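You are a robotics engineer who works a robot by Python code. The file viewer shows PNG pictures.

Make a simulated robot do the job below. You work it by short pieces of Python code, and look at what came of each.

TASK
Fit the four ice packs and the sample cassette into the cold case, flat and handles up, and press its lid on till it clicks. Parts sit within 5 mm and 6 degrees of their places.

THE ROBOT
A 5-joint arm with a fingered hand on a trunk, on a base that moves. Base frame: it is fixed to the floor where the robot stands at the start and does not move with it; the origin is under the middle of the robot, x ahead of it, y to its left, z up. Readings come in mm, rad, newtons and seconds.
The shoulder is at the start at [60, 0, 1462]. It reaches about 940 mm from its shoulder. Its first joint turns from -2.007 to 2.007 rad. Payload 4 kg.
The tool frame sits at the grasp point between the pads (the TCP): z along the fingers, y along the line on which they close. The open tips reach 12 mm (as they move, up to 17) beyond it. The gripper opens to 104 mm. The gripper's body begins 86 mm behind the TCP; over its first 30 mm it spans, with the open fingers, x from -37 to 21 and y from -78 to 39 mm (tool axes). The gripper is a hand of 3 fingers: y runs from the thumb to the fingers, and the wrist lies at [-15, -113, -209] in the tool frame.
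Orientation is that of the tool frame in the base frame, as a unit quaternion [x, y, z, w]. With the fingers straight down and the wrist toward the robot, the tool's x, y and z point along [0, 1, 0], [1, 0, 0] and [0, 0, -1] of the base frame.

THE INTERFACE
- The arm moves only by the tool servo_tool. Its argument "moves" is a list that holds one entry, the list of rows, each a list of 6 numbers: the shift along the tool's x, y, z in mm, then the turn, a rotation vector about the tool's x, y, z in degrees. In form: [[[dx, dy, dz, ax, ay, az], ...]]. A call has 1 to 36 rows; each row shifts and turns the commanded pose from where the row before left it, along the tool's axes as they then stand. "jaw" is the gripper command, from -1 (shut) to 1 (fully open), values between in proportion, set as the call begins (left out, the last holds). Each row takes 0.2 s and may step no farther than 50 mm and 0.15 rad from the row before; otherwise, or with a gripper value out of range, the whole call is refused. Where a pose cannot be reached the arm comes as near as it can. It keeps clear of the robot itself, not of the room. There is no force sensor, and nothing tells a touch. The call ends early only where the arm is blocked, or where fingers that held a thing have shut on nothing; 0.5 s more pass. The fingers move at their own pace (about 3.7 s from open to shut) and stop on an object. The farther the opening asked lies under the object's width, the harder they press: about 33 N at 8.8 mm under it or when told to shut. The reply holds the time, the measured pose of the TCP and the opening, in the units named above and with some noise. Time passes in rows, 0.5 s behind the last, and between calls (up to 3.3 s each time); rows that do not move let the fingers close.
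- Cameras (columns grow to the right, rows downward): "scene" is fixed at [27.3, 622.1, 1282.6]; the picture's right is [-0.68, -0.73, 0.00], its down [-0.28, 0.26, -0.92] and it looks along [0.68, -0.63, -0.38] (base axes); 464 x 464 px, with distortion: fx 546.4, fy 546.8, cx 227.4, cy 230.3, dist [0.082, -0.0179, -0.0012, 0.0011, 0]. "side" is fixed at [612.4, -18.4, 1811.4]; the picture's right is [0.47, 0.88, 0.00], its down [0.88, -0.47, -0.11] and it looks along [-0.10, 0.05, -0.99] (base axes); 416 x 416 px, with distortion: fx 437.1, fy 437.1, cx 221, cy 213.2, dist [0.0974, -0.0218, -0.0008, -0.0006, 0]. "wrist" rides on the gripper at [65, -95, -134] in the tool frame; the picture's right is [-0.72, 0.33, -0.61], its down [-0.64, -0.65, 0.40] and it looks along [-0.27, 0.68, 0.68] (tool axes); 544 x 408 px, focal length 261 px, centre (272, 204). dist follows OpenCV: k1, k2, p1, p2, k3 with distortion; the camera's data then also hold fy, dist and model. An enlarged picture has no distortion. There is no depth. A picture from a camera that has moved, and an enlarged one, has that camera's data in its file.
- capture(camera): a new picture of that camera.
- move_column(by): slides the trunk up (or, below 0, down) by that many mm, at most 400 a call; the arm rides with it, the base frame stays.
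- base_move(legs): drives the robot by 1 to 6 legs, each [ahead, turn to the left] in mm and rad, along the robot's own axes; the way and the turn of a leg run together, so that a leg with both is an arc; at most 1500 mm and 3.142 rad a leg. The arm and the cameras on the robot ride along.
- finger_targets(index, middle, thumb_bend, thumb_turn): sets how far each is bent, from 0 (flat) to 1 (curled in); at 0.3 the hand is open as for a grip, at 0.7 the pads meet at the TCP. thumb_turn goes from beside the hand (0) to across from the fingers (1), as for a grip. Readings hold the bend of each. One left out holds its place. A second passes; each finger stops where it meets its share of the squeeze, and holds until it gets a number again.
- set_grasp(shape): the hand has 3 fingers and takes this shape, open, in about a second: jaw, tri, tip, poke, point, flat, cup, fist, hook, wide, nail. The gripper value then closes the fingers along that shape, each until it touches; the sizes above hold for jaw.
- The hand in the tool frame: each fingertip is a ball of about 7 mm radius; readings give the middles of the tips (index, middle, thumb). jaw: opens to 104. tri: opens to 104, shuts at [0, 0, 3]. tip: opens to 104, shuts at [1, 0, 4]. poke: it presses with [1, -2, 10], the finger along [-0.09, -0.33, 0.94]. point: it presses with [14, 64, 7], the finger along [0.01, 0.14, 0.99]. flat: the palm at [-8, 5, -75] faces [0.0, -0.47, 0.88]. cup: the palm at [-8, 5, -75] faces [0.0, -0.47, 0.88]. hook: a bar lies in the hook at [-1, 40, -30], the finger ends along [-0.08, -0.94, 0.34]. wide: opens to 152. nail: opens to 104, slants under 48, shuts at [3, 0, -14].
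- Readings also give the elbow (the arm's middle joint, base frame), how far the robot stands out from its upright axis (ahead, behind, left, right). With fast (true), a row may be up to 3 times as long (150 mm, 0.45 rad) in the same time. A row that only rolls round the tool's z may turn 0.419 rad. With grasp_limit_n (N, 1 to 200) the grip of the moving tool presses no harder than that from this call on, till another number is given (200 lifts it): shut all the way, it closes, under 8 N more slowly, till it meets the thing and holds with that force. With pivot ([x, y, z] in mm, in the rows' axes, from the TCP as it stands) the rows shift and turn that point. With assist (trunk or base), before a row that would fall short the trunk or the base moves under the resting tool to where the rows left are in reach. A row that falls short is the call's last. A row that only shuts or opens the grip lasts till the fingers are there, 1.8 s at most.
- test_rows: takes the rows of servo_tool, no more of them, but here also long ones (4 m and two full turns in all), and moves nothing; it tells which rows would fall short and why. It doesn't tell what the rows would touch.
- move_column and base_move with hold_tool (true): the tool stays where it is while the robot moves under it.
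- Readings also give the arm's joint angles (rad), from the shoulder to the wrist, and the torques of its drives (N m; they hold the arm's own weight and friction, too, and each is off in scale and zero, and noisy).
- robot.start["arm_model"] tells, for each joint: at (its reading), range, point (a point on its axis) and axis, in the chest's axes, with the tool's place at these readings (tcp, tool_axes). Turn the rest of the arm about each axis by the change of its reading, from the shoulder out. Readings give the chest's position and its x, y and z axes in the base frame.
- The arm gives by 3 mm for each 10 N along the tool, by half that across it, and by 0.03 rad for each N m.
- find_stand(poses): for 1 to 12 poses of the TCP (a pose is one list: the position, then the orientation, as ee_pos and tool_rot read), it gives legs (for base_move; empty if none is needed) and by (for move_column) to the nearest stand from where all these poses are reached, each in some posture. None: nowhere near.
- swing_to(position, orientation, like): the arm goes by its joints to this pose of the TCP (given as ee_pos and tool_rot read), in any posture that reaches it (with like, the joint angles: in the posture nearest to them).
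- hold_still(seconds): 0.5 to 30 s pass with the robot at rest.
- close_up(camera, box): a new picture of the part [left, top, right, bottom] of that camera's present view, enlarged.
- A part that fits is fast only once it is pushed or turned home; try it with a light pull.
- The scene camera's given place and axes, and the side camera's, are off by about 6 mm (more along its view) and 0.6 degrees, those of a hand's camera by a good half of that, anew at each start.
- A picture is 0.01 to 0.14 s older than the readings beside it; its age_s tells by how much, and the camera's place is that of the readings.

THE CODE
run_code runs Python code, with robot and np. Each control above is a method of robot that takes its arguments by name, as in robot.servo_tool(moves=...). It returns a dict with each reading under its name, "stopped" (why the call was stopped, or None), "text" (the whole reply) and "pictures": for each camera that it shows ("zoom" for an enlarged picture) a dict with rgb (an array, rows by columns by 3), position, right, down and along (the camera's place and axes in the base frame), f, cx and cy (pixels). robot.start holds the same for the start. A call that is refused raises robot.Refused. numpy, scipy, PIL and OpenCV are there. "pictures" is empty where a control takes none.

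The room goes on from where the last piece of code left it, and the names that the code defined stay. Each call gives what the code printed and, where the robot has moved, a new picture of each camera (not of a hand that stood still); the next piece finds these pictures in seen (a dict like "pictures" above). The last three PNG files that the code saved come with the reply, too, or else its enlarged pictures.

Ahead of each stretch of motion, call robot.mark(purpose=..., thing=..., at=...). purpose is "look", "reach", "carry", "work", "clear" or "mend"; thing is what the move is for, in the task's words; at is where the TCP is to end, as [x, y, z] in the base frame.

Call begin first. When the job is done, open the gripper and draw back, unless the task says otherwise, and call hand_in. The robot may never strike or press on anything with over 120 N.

Request:
begin()

```text
The code runs in /workdir/runs/start0.
t: 0.0
ee_pos: [345.5, 24.8, 1020.8]
tool_rot: [0.686, 0.686, 0.185, 0.153]
opening: 103.4
shape: jaw
bend: [0.3, 0.3, 0.3, 0.97]
fingertips: [[5.7, 57.6, 3.7], [-10.6, 58.3, 3.6], [-0.3, -58.8, 2.4]]
joint angles: [-0.031, 1.623, 0.0, 2.398, 0.0, -2.011, 0.047]
joint torques: [0.13, -12.74, -0.1, 3.95, 0.11, -0.99, -0.01]
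elbow: [396.9, 9.2, 1407.9]
trunk travel left (down, up): [-975.0, 15.0]
robot x, y, heading: [-0.4, -5.3, 0.006]
stands out: [468.0, 286.0, 326.0, 326.0]
chest position: [-0.4, 0.8, 1462.1]
chest axes: [[1.0, 0.0, 0.0], [0.0, 1.0, -0.0001], [0.0, 0.0001, 1.0]]
at 0 s; pictures: scene, wrist, side
```

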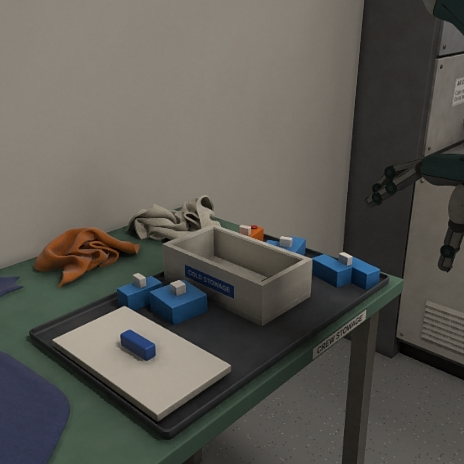

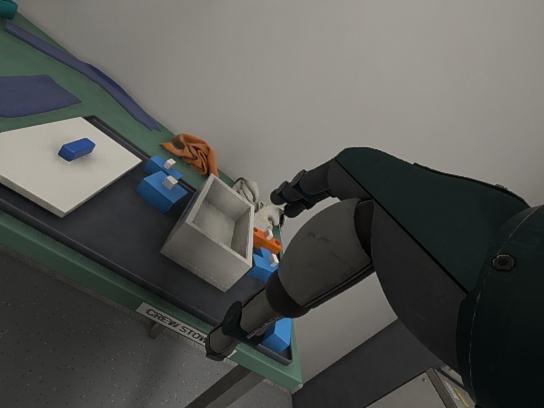

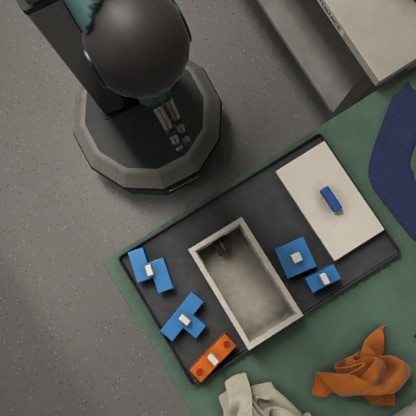

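```python
import PIL.Image as I
print(robot.start.keys())
print(robot.start['arm_model'])
for k,v in robot.start['pictures'].items():
    print(k,{a:b for a,b in v.items() if a!='rgb'})
Z={}
def cu(name,cam,box):
    r=robot.close_up(camera=cam,box=box)
    p=r['pictures']['zoom']; Z[name]=p
    I.fromarray(p['rgb']).save(name+'.png')
    print(name,p['rgb'].shape,{a:b for a,b in p.items() if a!='rgb'})
    return p
cu('s_all','side',[105,120,405,416])
cu('s_case','side',[175,210,315,350])
cu('s_left','side',[115,240,260,385])
```

```text
dict_keys(['stopped', 'text', 't', 'ee_pos', 'tool_rot', 'opening', 'shape', 'bend', 'fingertips', 'joint angles', 'joint torques', 'elbow', 'trunk travel left (down, up)', 'robot x, y, heading', 'stands out', 'chest position', 'chest axes', 'pictures', 'arm_model'])
{'at': [-0.03107, 1.62246, 0.0, 2.39843, 0.0, -2.0101, 0.0473], 'range': [[-1.95477, 1.95477], [-0.31416, 2.70526], [0.0, 0.0], [0.03491, 2.56563], [0.0, 0.0], [-2.00713, 2.00713], [-3.00197, 3.00197]], 'point': [[60.0, -0.1, -99.9], [60.0, -0.1, 0.1], [161.6, 3.0, -5.2], [396.8, 10.3, -54.7], [333.2, 8.4, -155.9], [147.6, 2.6, -309.7], [210.9, 4.6, -339.5]], 'axis': [[0.0, 0.0001, -1.0], [-0.031, 0.9995, 0.0001], [0.0, 0.0, 0.0], [-0.031, 0.9995, 0.0001], [0.0, 0.0, 0.0], [-0.031, 0.9995, 0.0001], [0.9043, 0.0281, -0.4259]], 'slides': [False, False, False, False, False, False, False], 'tcp': [345.2, 25.5, -441.2], 'tool_axes': [[-0.0108, 0.999, 0.0429], [0.885, -0.0104, 0.4655], [0.4655, 0.043, -0.884]]}
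scene {'position': array([  27.3,  622.1, 1282.6]), 'right': array([-0.6817, -0.7317,  0.    ]), 'down': array([-0.2781,  0.2591, -0.9249]), 'along': array([ 0.6767, -0.6305, -0.3801]), 'f': 546.4, 'cx': 227.4, 'cy': 230.3, 'fy': 546.8, 'dist': array([ 0.082 , -0.0179, -0.0012,  0.0011,  0.    ]), 'model': 'radial', 'age_s': 0.044}
wrist {'position': array([ 199. ,   87. , 1097.5]), 'right': array([ 0.0103, -0.7472,  0.6645]), 'down': array([-0.3825, -0.617 , -0.6878]), 'along': array([ 0.9238, -0.2472, -0.2921]), 'f': 260.7, 'cx': 272.0, 'cy': 204.0, 'age_s': 0.028}
side {'position': array([ 612.4,  -18.4, 1811.4]), 'right': array([0.4723, 0.8814, 0.    ]), 'down': array([ 0.8756, -0.4692, -0.1144]), 'along': array([-0.1008,  0.054 , -0.9934]), 'f': 437.1, 'cx': 221.0, 'cy': 213.2, 'fy': 437.1, 'dist': array([ 0.0974, -0.0218, -0.0008, -0.0006,  0.    ]), 'model': 'radial', 'age_s': 0.037}
s_all (416, 416, 3) {'position': array([ 612.4,  -18.4, 1811.4]), 'right': array([0.4723, 0.8814, 0.    ]), 'down': array([ 0.8756, -0.4692, -0.1144]), 'along': array([-0.1008,  0.054 , -0.9934]), 'f': 614.2, 'cx': 161.6, 'cy': 133.2, 'age_s': 0.037}
s_case (416, 416, 3) {'position': array([ 612.4,  -18.4, 1811.4]), 'right': array([0.4723, 0.8814, 0.    ]), 'down': array([ 0.8756, -0.4692, -0.1144]), 'along': array([-0.1008,  0.054 , -0.9934]), 'f': 1302.7, 'cx': 136.9, 'cy': 10.5, 'age_s': 0.037}
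s_left (416, 416, 3) {'position': array([ 612.4,  -18.4, 1811.4]), 'right': array([0.4723, 0.8814, 0.    ]), 'down': array([ 0.8756, -0.4692, -0.1144]), 'along': array([-0.1008,  0.054 , -0.9934]), 'f': 1260.6, 'cx': 303.6, 'cy': -74.9, 'age_s': 0.037}
at 0 s; pictures: s_all.png, s_case.png, s_left.png
```

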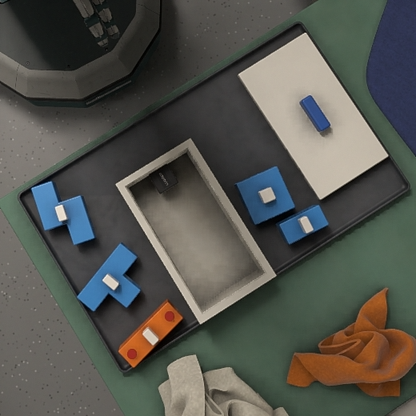

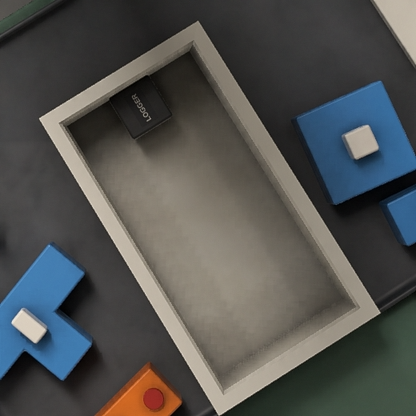

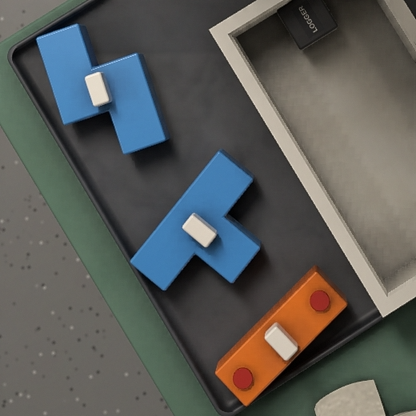

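```python
cu('s_right','side',[265,225,350,310])
cu('s_lid','side',[265,130,395,270])
cu('c_all','scene',[20,190,400,450])
```

```text
s_right (416, 416, 3) {'position': array([ 612.4,  -18.4, 1811.4]), 'right': array([0.4723, 0.8814, 0.    ]), 'down': array([ 0.8756, -0.4692, -0.1144]), 'along': array([-0.1008,  0.054 , -0.9934]), 'f': 2150.6, 'cx': -214.7, 'cy': -57.9, 'age_s': 0.037}
s_lid (416, 416, 3) {'position': array([ 612.4,  -18.4, 1811.4]), 'right': array([0.4723, 0.8814, 0.    ]), 'down': array([ 0.8756, -0.4692, -0.1144]), 'along': array([-0.1008,  0.054 , -0.9934]), 'f': 1303.5, 'cx': -113.2, 'cy': 246.8, 'age_s': 0.037}
c_all (464, 464, 3) {'position': array([  27.3,  622.1, 1282.6]), 'right': array([-0.6817, -0.7317,  0.    ]), 'down': array([-0.2781,  0.2591, -0.9249]), 'along': array([ 0.6767, -0.6305, -0.3801]), 'f': 673.8, 'cx': 253.1, 'cy': 174.5, 'age_s': 0.044}
at 0 s; pictures: s_right.png, s_lid.png, c_all.png
```

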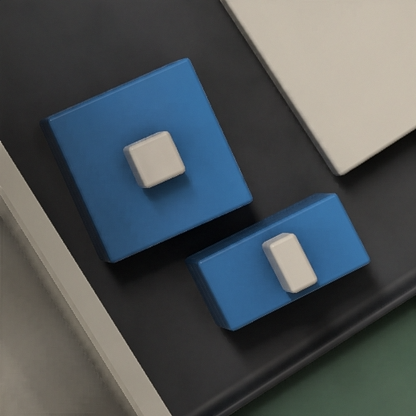

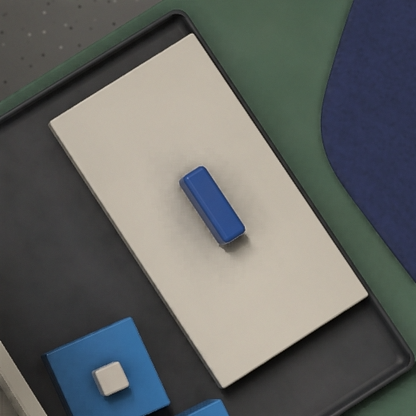

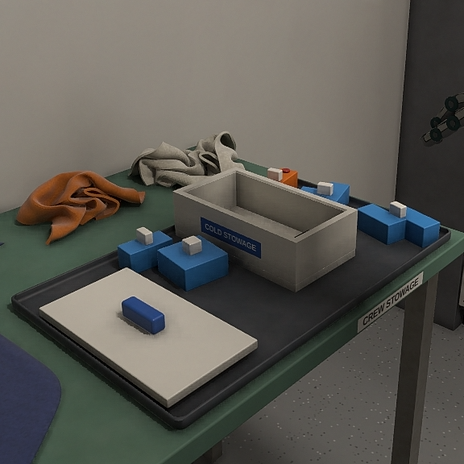

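```python
cu('c_case','scene',[155,195,320,335])
cu('c_right','scene',[230,205,390,305])
cu('c_left','scene',[110,255,215,335])
```

```text
c_case (464, 464, 3) {'position': array([  27.3,  622.1, 1282.6]), 'right': array([-0.6817, -0.7317,  0.    ]), 'down': array([-0.2781,  0.2591, -0.9249]), 'along': array([ 0.6767, -0.6305, -0.3801]), 'f': 1540.2, 'cx': 203.6, 'cy': 134.5, 'age_s': 0.044}
c_right (464, 464, 3) {'position': array([  27.3,  622.1, 1282.6]), 'right': array([-0.6817, -0.7317,  0.    ]), 'down': array([-0.2781,  0.2591, -0.9249]), 'along': array([ 0.6767, -0.6305, -0.3801]), 'f': 1598.0, 'cx': -7.8, 'cy': 159.8, 'age_s': 0.044}
c_left (464, 464, 3) {'position': array([  27.3,  622.1, 1282.6]), 'right': array([-0.6817, -0.7317,  0.    ]), 'down': array([-0.2781,  0.2591, -0.9249]), 'along': array([ 0.6767, -0.6305, -0.3801]), 'f': 2423.1, 'cx': 518.8, 'cy': -54.1, 'age_s': 0.044}
at 0 s; pictures: c_case.png, c_right.png, c_left.png
```

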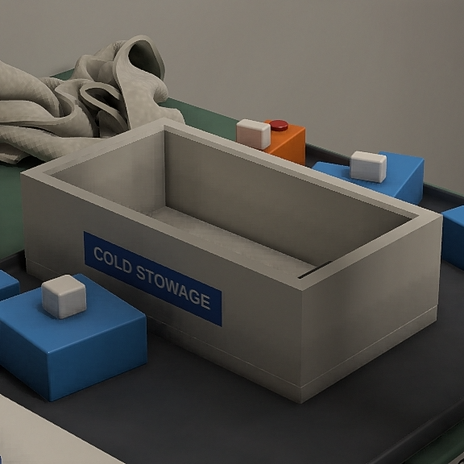

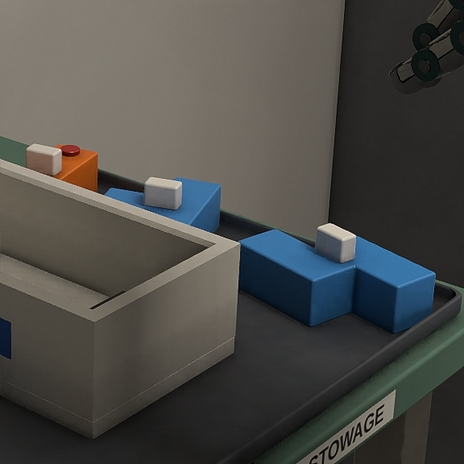

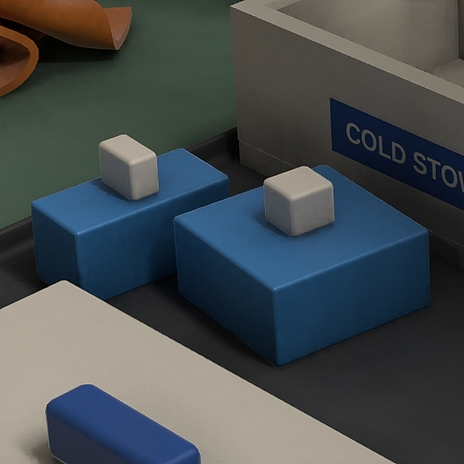

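```python
import cv2
from scipy.spatial.transform import Rotation as Rot
np.set_printoptions(precision=2,suppress=True,linewidth=150)
def axes(p):
    M=np.array([p['right'],p['down'],p['along']]).T
    u,s,vt=np.linalg.svd(M); return u@vt
def ray(p,uv):
    d=axes(p)@np.array([(uv[0]-p['cx'])/p['f'],(uv[1]-p['cy'])/p['f'],1.]); return np.array(p['position'],float),d/np.linalg.norm(d)
def proj(p,X):
    q=(np.asarray(X,float)-p['position'])@axes(p)
    return np.stack([p['cx']+p['f']*q[...,0]/q[...,2],p['cy']+p['f']*q[...,1]/q[...,2]],-1)
def tri(*obs):
    A=np.zeros((3,3));b=np.zeros(3);rs=[]
    for n,uv in obs:
        o,d=ray(Z[n],uv);P=np.eye(3)-np.outer(d,d);A+=P;b+=P@o;rs.append((o,P))
    X=np.linalg.solve(A,b); return X,[round(float(np.linalg.norm(P@(X-o))),1) for o,P in rs]
def onz(n,uv,z):
    o,d=ray(Z[n] if isinstance(n,str) else n,uv); return o+d*(z-o[2])/d[2]
for nm,a,b in [('case near +y',('s_case',(198,21)),('c_case',(302,290))),
 ('case near -y',('s_case',(39,118)),('c_case',(442,214))),
 ('case far +y',('s_case',(380,313)),('c_case',(20,173))),
 ('case far -y',('s_case',(220,416)),('c_case',(164,118))),
 ('O1',('s_right',(189,58)),('c_left',(274,288))),
 ('O2',('s_right',(48,120)),('c_left',(428,231))),
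 ('O3',('s_right',(254,202)),('c_left',(174,218))),
 ('Oh',('s_right',(158,159)),('c_left',(299,182))),
 ('Dh',('s_right',(293,263)),('c_left',(128,148))),
 ('Sh',('s_left',(95,89)),('c_right',(336,230))),
 ('Th',('s_left',(198,230)),('c_right',(163,181))),
 ('Ih',('s_left',(281,343)),('c_right',(44,148))),
 ('lid1',('s_lid',(193,33)),('c_all',(166,401))),
 ('lid2',('s_lid',(50,123)),('c_all',(257,341))),
 ('lid3',('s_lid',(368,295)),('c_all',(39,308))),
 ('lid4',('s_lid',(226,388)),('c_all',(127,267))),
 ('lidh',('s_lid',(215,204)),('c_all',(143,307))),
 ]:
    print(nm,*tri(a,b))
cu('w_case','wrist',[130,130,310,310])
cu('w_lid','wrist',[0,100,200,230])
```

```text
case near +y [544.53  66.9  878.4 ] [0.9, 0.9]
case near -y [552.51 -66.03 879.29] [0.4, 0.4]
case far +y [786.4   81.09 875.75] [1.3, 1.3]
case far -y [794.77 -52.12 875.88] [1.6, 1.6]
O1 [645.29 169.44 837.  ] [1.9, 1.9]
O2 [639.91 100.05 836.11] [1.4, 1.4]
O3 [715.63 163.53 835.23] [2.1, 2.1]
Oh [677.22 132.09 854.14] [1.8, 1.8]
Dh [745.29 162.36 853.58] [1.7, 1.7]
Sh [ 550.81 -163.    857.24] [0.1, 0.1]
Th [ 678.95 -143.22  856.7 ] [0.3, 0.3]
Ih [ 779.37 -127.86  855.58] [1.0, 1.0]
lid1 [476.01 323.71 821.88] [1.4, 1.4]
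lid2 [485.65 191.01 821.86] [1.4, 1.4]
lid3 [716.34 339.18 820.96] [2.1, 2.1]
lid4 [725.53 207.93 822.34] [2.9, 2.9]
lidh [600.77 264.66 844.54] [2.0, 2.0]
w_case (408, 544, 3) {'position': array([ 199. ,   87. , 1097.5]), 'right': array([ 0.01, -0.75,  0.66]), 'down': array([-0.38, -0.62, -0.69]), 'along': array([ 0.92, -0.25, -0.29]), 'f': 591.0, 'cx': 389.9, 'cy': 167.7, 'age_s': 0.028}
w_lid (408, 544, 3) {'position': array([ 199. ,   87. , 1097.5]), 'right': array([ 0.01, -0.75,  0.66]), 'down': array([-0.38, -0.62, -0.69]), 'along': array([ 0.92, -0.25, -0.29]), 'f': 709.2, 'cx': 739.8, 'cy': 310.1, 'age_s': 0.028}
at 0 s; pictures: w_case.png, w_lid.png
```

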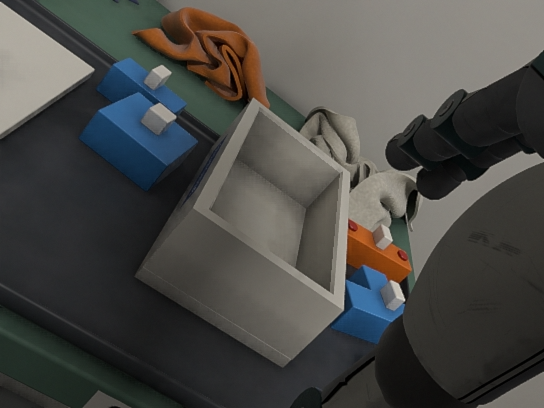

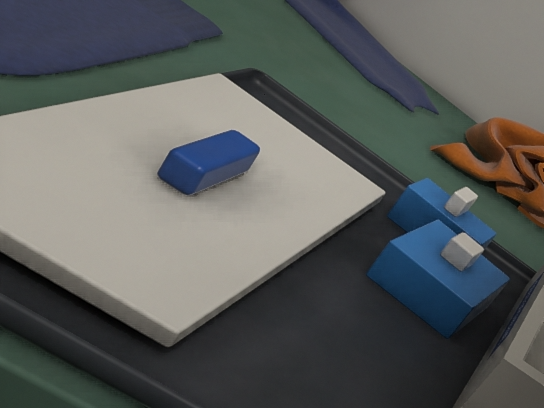

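```python
zt=837
for nm,n,pts in [('S','s_left',[(37,38),(79,23),(96,67),(135,53),(166,141),(124,154),(108,110),(65,124)]),
                 ('T','s_left',[(220,151),(254,179),(226,215),(261,245),(231,283),(194,254),(165,291),(130,263)]),
                 ('I','s_left',[(319,273),(348,305),(246,406),(217,373)]),
                 ('D','s_right',[(196,262),(336,193),(370,262),(231,331)]),
                 ('O','s_right',[(48,120),(189,58),(254,202),(113,263)]),
                 ('log','s_case',[(110,96),(148,76),(170,116),(133,137)])]:
    print(nm,[tuple(np.round(onz(n,p,zt)[:2],1).tolist()) for p in pts])
print('inner',[np.round(onz('s_case',p,878)[:2],1) for p in [(60,123),(194,40),(360,307),(224,391)]])
# table corner etc
def und(cam,uv):
    p=robot.start['pictures'][cam]
    K=np.array([[p['f'],0,p['cx']],[0,p['fy'],p['cy']],[0,0,1]])
    q=cv2.undistortPoints(np.array([[uv]],float),K,np.array(p['dist']))[0,0]
    return (q[0]*p['f']+p['cx'],q[1]*p['f']+p['cy'])
Z['scene']=robot.start['pictures']['scene'];Z['side']=robot.start['pictures']['side'];Z['wrist']=robot.start['pictures']['wrist']
print('corner',tri(('scene',und('scene',(404,279))),('side',und('side',(105,262)))))
for uv in [(398,352),(463,378),(380,357)]: print('rack',onz('scene',und('scene',uv),0))
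for uv in [(74,130),(222,130),(170,194),(130,194),(205,168),(340,112),(255,0),(375,85),(192,400),(415,62)]: print('side',uv,onz('side',und('side',uv),0),onz('side',und('side',uv),200),onz('side',und('side',uv),790))
shapes={'S':[(0,0),(1,0),(1,1),(2,1)],'T':[(0,-1),(0,0),(0,1),(1,0)],'I':[(0,0),(0,1),(0,2)],'D':[(0,0),(0,1)],'O':[(0,0),(0,1),(1,0),(1,1)]}
def rots(c):
    out={}
    for k in range(4):
        m=min(c);key=tuple(sorted((a-m[0],b-m[1]) for a,b in c))
        out.setdefault(key,k*90); c=[(-b,a) for a,b in c]
    return out
def solve(free,left,cur):
    if not left: yield cur; return
    m=min(free)
    for s in left:
        for c,k in rots(shapes[s]).items():
            cc={(a+m[0],b+m[1]) for a,b in c}
            if cc<=free: yield from solve(free-cc,[x for x in left if x!=s],cur+[(s,k,cc)])
for sol in solve({(i,j) for i in range(6) for j in range(3)}-{(0,1)},list(shapes),[]):
    g={c:s for s,k,cc in sol for c in cc}
    print([(s,k) for s,k,_ in sol])
    for j in (2,1,0): print(' '.join(g.get((i,j),'#') for i in range(6)))
cu('c_hand','scene',[350,130,464,280])
cu('c_floor','scene',[270,270,464,464])
cu('s_robot','side',[20,0,240,220])
```

```text
S [(493.7, -187.7), (498.7, -154.0), (534.9, -157.8), (539.5, -126.5), (610.1, -136.3), (603.6, -169.0), (568.3, -164.6), (562.2, -198.4)]
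T [(636.2, -103.5), (667.0, -90.5), (680.7, -121.7), (712.9, -108.8), (726.9, -141.8), (694.8, -156.5), (708.7, -188.4), (677.9, -202.2)]
I [(751.8, -79.9), (782.7, -71.8), (811.3, -173.7), (780.0, -181.7)]
D [(727.8, 128.7), (730.7, 199.3), (764.6, 197.5), (761.7, 127.5)]
O [(640.9, 101.0), (646.5, 170.9), (716.8, 164.8), (710.6, 95.7)]
log [(560.7, -13.5), (560.9, 18.6), (595.0, 18.9), (595.7, -12.8)]
inner [array([563. , -54.2]), array([555.9,  58.5]), array([776.6,  71.5]), array([781.9, -40.3])]
corner (array([ 481.07, -251.19,  801.75]), [3.3, 3.3])
rack [  917.55 -1133.74     0.  ]
rack [  673.04 -1164.14     0.  ]
rack [  946.57 -1051.99     0.  ]
side (74, 130) [-173.28 -298.21    0.  ] [ -86.53 -267.31  200.  ] [ 169.38 -176.18  790.  ]
side (222, 130) [117.01 251.91   0.  ] [171.71 222.06 200.  ] [333.06 134.02 790.  ]
side (170, 194) [256.47 -69.84   0.  ] [295.77 -64.16 200.  ] [411.7  -47.41 790.  ]
side (130, 194) [ 178.18 -216.53    0.  ] [ 226.13 -194.66  200.  ] [ 367.56 -130.12  790.  ]
side (205, 168) [227.65 111.24   0.  ] [270.13  96.93 200.  ] [395.45  54.7  790.  ]
side (340, 112) [286.6  727.97   0.  ] [322.57 645.56 200.  ] [428.69 402.46 790.  ]
side (255, 0) [-318.46  647.25    0.  ] [-215.68  573.76  200.  ] [ 87.51 356.94 790.  ]
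side (375, 85) [255.29 913.04   0.  ] [294.72 810.2  200.  ] [411.03 506.82 790.  ]
side (192, 400) [1024.09 -367.61    0.  ] [ 978.64 -329.06  200.  ] [ 844.54 -215.31  790.  ]
side (415, 62) [ 249.48 1106.21    0.  ] [289.55 982.04 200.  ] [407.76 615.74 790.  ]
[('T', 90), ('D', 90), ('S', 90), ('I', 90), ('O', 0)]
D D S I I I
# T S S O O
T T T S O O
c_hand (464, 464, 3) {'position': array([  27.3,  622.1, 1282.6]), 'right': array([-0.68, -0.73,  0.  ]), 'down': array([-0.28,  0.26, -0.92]), 'along': array([ 0.68, -0.63, -0.38]), 'f': 1702.9, 'cx': -267.5, 'cy': 309.7, 'age_s': 0.044}
c_floor (464, 464, 3) {'position': array([  27.3,  622.1, 1282.6]), 'right': array([-0.68, -0.73,  0.  ]), 'down': array([-0.28,  0.26, -0.92]), 'along': array([ 0.68, -0.63, -0.38]), 'f': 1325.1, 'cx': -101.3, 'cy': -95.2, 'age_s': 0.044}
s_robot (416, 416, 3) {'position': array([ 612.4,  -18.4, 1811.4]), 'right': array([0.47, 0.88, 0.  ]), 'down': array([ 0.88, -0.47, -0.11]), 'along': array([-0.1 ,  0.05, -0.99]), 'f': 841.4, 'cx': 379.3, 'cy': 402.0, 'age_s': 0.037}
at 0 s; pictures: c_hand.png, c_floor.png, s_robot.png
```

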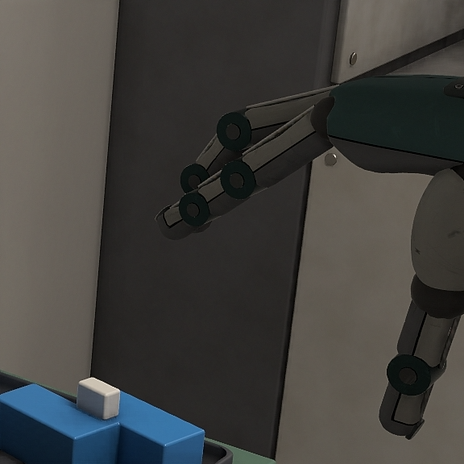

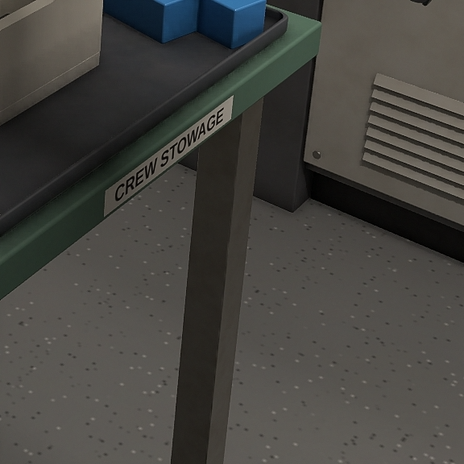

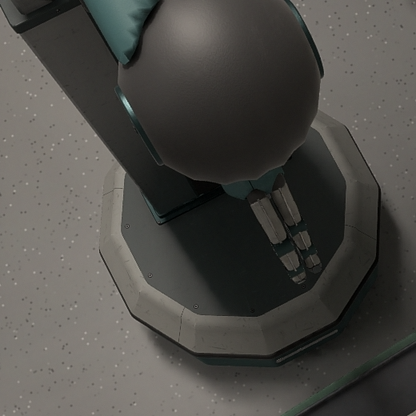

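```python
cu('w_legs','wrist',[100,270,320,408])
cu('c_wall','scene',[0,100,464,464])
cu('w_rack','wrist',[290,290,480,408])
for uv in [(0,270),(125,229),(218,217),(150,464)]: print('table far',onz('scene',und('scene',uv),795))
for uv in [(20,12),(100,72),(165,127),(232,178),(300,387),(0,225)]: print('table far w',onz('wrist',uv,795))
for uv in [(152,336),(300,385),(400,319),(440,368),(385,403)]: print('floor w',onz('wrist',uv,0))
```

```text
w_legs (408, 544, 3) {'position': array([ 199. ,   87. , 1097.5]), 'right': array([ 0.01, -0.75,  0.66]), 'down': array([-0.38, -0.62, -0.69]), 'along': array([ 0.92, -0.25, -0.29]), 'f': 644.7, 'cx': 425.3, 'cy': -96.4, 'age_s': 0.028}
c_wall (464, 464, 3) {'position': array([  27.3,  622.1, 1282.6]), 'right': array([-0.68, -0.73,  0.  ]), 'down': array([-0.28,  0.26, -0.92]), 'along': array([ 0.68, -0.63, -0.38]), 'f': 554.3, 'cx': 227.7, 'cy': 225.9, 'age_s': 0.044}
w_rack (408, 544, 3) {'position': array([ 199. ,   87. , 1097.5]), 'right': array([ 0.01, -0.75,  0.66]), 'down': array([-0.38, -0.62, -0.69]), 'along': array([ 0.92, -0.25, -0.29]), 'f': 746.5, 'cx': -51.5, 'cy': -176.1, 'age_s': 0.028}
table far [1050.29  282.51  795.  ]
table far [1065.63  -15.59  795.  ]
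table far [ 975.22 -229.01  795.  ]
table far [441.9  356.87 795.  ]
table far w [1044.16  743.98  795.  ]
table far w [1077.86  528.64  795.  ]
table far w [1062.53  289.15  795.  ]
table far w [1091.58   21.04  795.  ]
table far w [ 481.26 -239.97  795.  ]
table far w [455.44 227.29 795.  ]
floor w [1040.43 -163.06    0.  ]
floor w [ 1235.41 -1100.82     0.  ]
floor w [ 3297.58 -3525.07     0.  ]
floor w [ 2751.99 -4045.85     0.  ]
floor w [ 1518.95 -2074.32     0.  ]
at 0 s; pictures: w_legs.png, c_wall.png, w_rack.png
```

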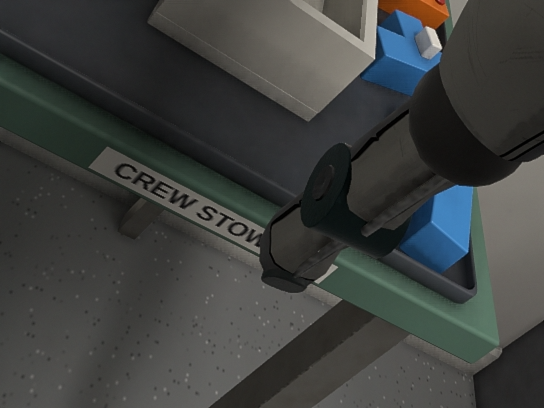

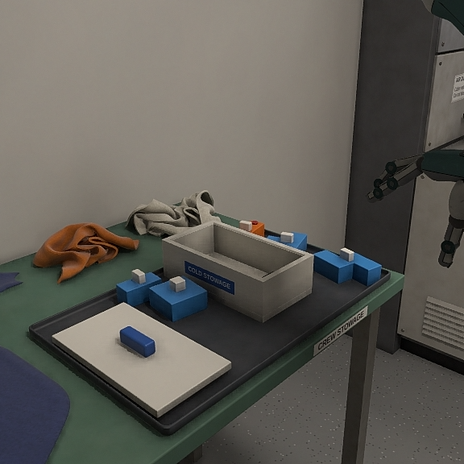

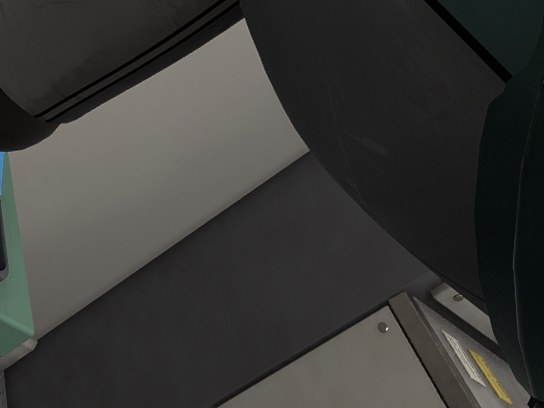

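```python
def projd(cam,X):
    p=Z[cam]
    q=(np.asarray(X,float)-p['position'])@axes(p)
    if 'dist' in p:
        K=np.array([[p['f'],0,p['cx']],[0,p['fy'],p['cy']],[0,0,1]])
        return cv2.projectPoints(q.reshape(-1,3),np.zeros(3),np.zeros(3),K,np.array(p['dist']))[0][0,0]
    return proj(p,X)
last=robot.start
def cuat(name,cam,X,half,save=False):
    p=Z[cam]; c=projd(cam,X); h,w=p['rgb'].shape[:2]
    d=(np.array(X)-p['position'])@p['along']; r=max(half*p['f']/d,h/12)
    box=[int(max(0,c[0]-r)),int(max(0,c[1]-r)),int(min(w,c[0]+r)),int(min(h,c[1]+r))]
    rr=robot.close_up(camera=cam,box=box)
    q=rr['pictures']['zoom']; q['cam']=cam; Z[name]=q
    if save: I.fromarray(q['rgb']).save(name+'.png')
    return rr
def mont(names,fn,cols=3,sc=1.0,ims=None):
    ims=ims or [Z[n]['rgb'] for n in names]
    H=max(i.shape[0] for i in ims);W=max(i.shape[1] for i in ims)
    rows=(len(ims)+cols-1)//cols
    M=np.zeros((H*rows,W*cols,3),np.uint8)
    for k,i in enumerate(ims): M[k//cols*H:k//cols*H+i.shape[0],k%cols*W:k%cols*W+i.shape[1]]=i
    if sc!=1: M=cv2.resize(M,None,fx=sc,fy=sc,interpolation=cv2.INTER_CUBIC)
    I.fromarray(M).save(fn)
P0={'S':(551,-163),'T':(679,-143),'I':(780,-128),'D':(746,163),'O':(678,133),'Cn':(590,2),'Cf':(750,12),'Lh':(601,265)}
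for k,(x,y) in P0.items():
    z=865 if k[0]=='C' else 835
    h=85 if k[0]=='C' else 68
    rr=cuat('s'+k,'side',(x,y,z),h); cuat('c'+k,'scene',(x,y,z-10),h)
print({a:b for a,b in rr.items() if a!='pictures'})
mont(['s'+k for k in P0],'m1.png');mont(['c'+k for k in P0],'m2.png')
mont(['sCn','sCf','cCn','cCf'],'m3.png',2,1.6)
```

```text
{'stopped': None, 'text': '6.05 times; it has an f, cx and cy of its own', '6.05 times; it has an f, cx and cy of its own': ''}
at 0 s; pictures: m1.png, m2.png, m3.png
```

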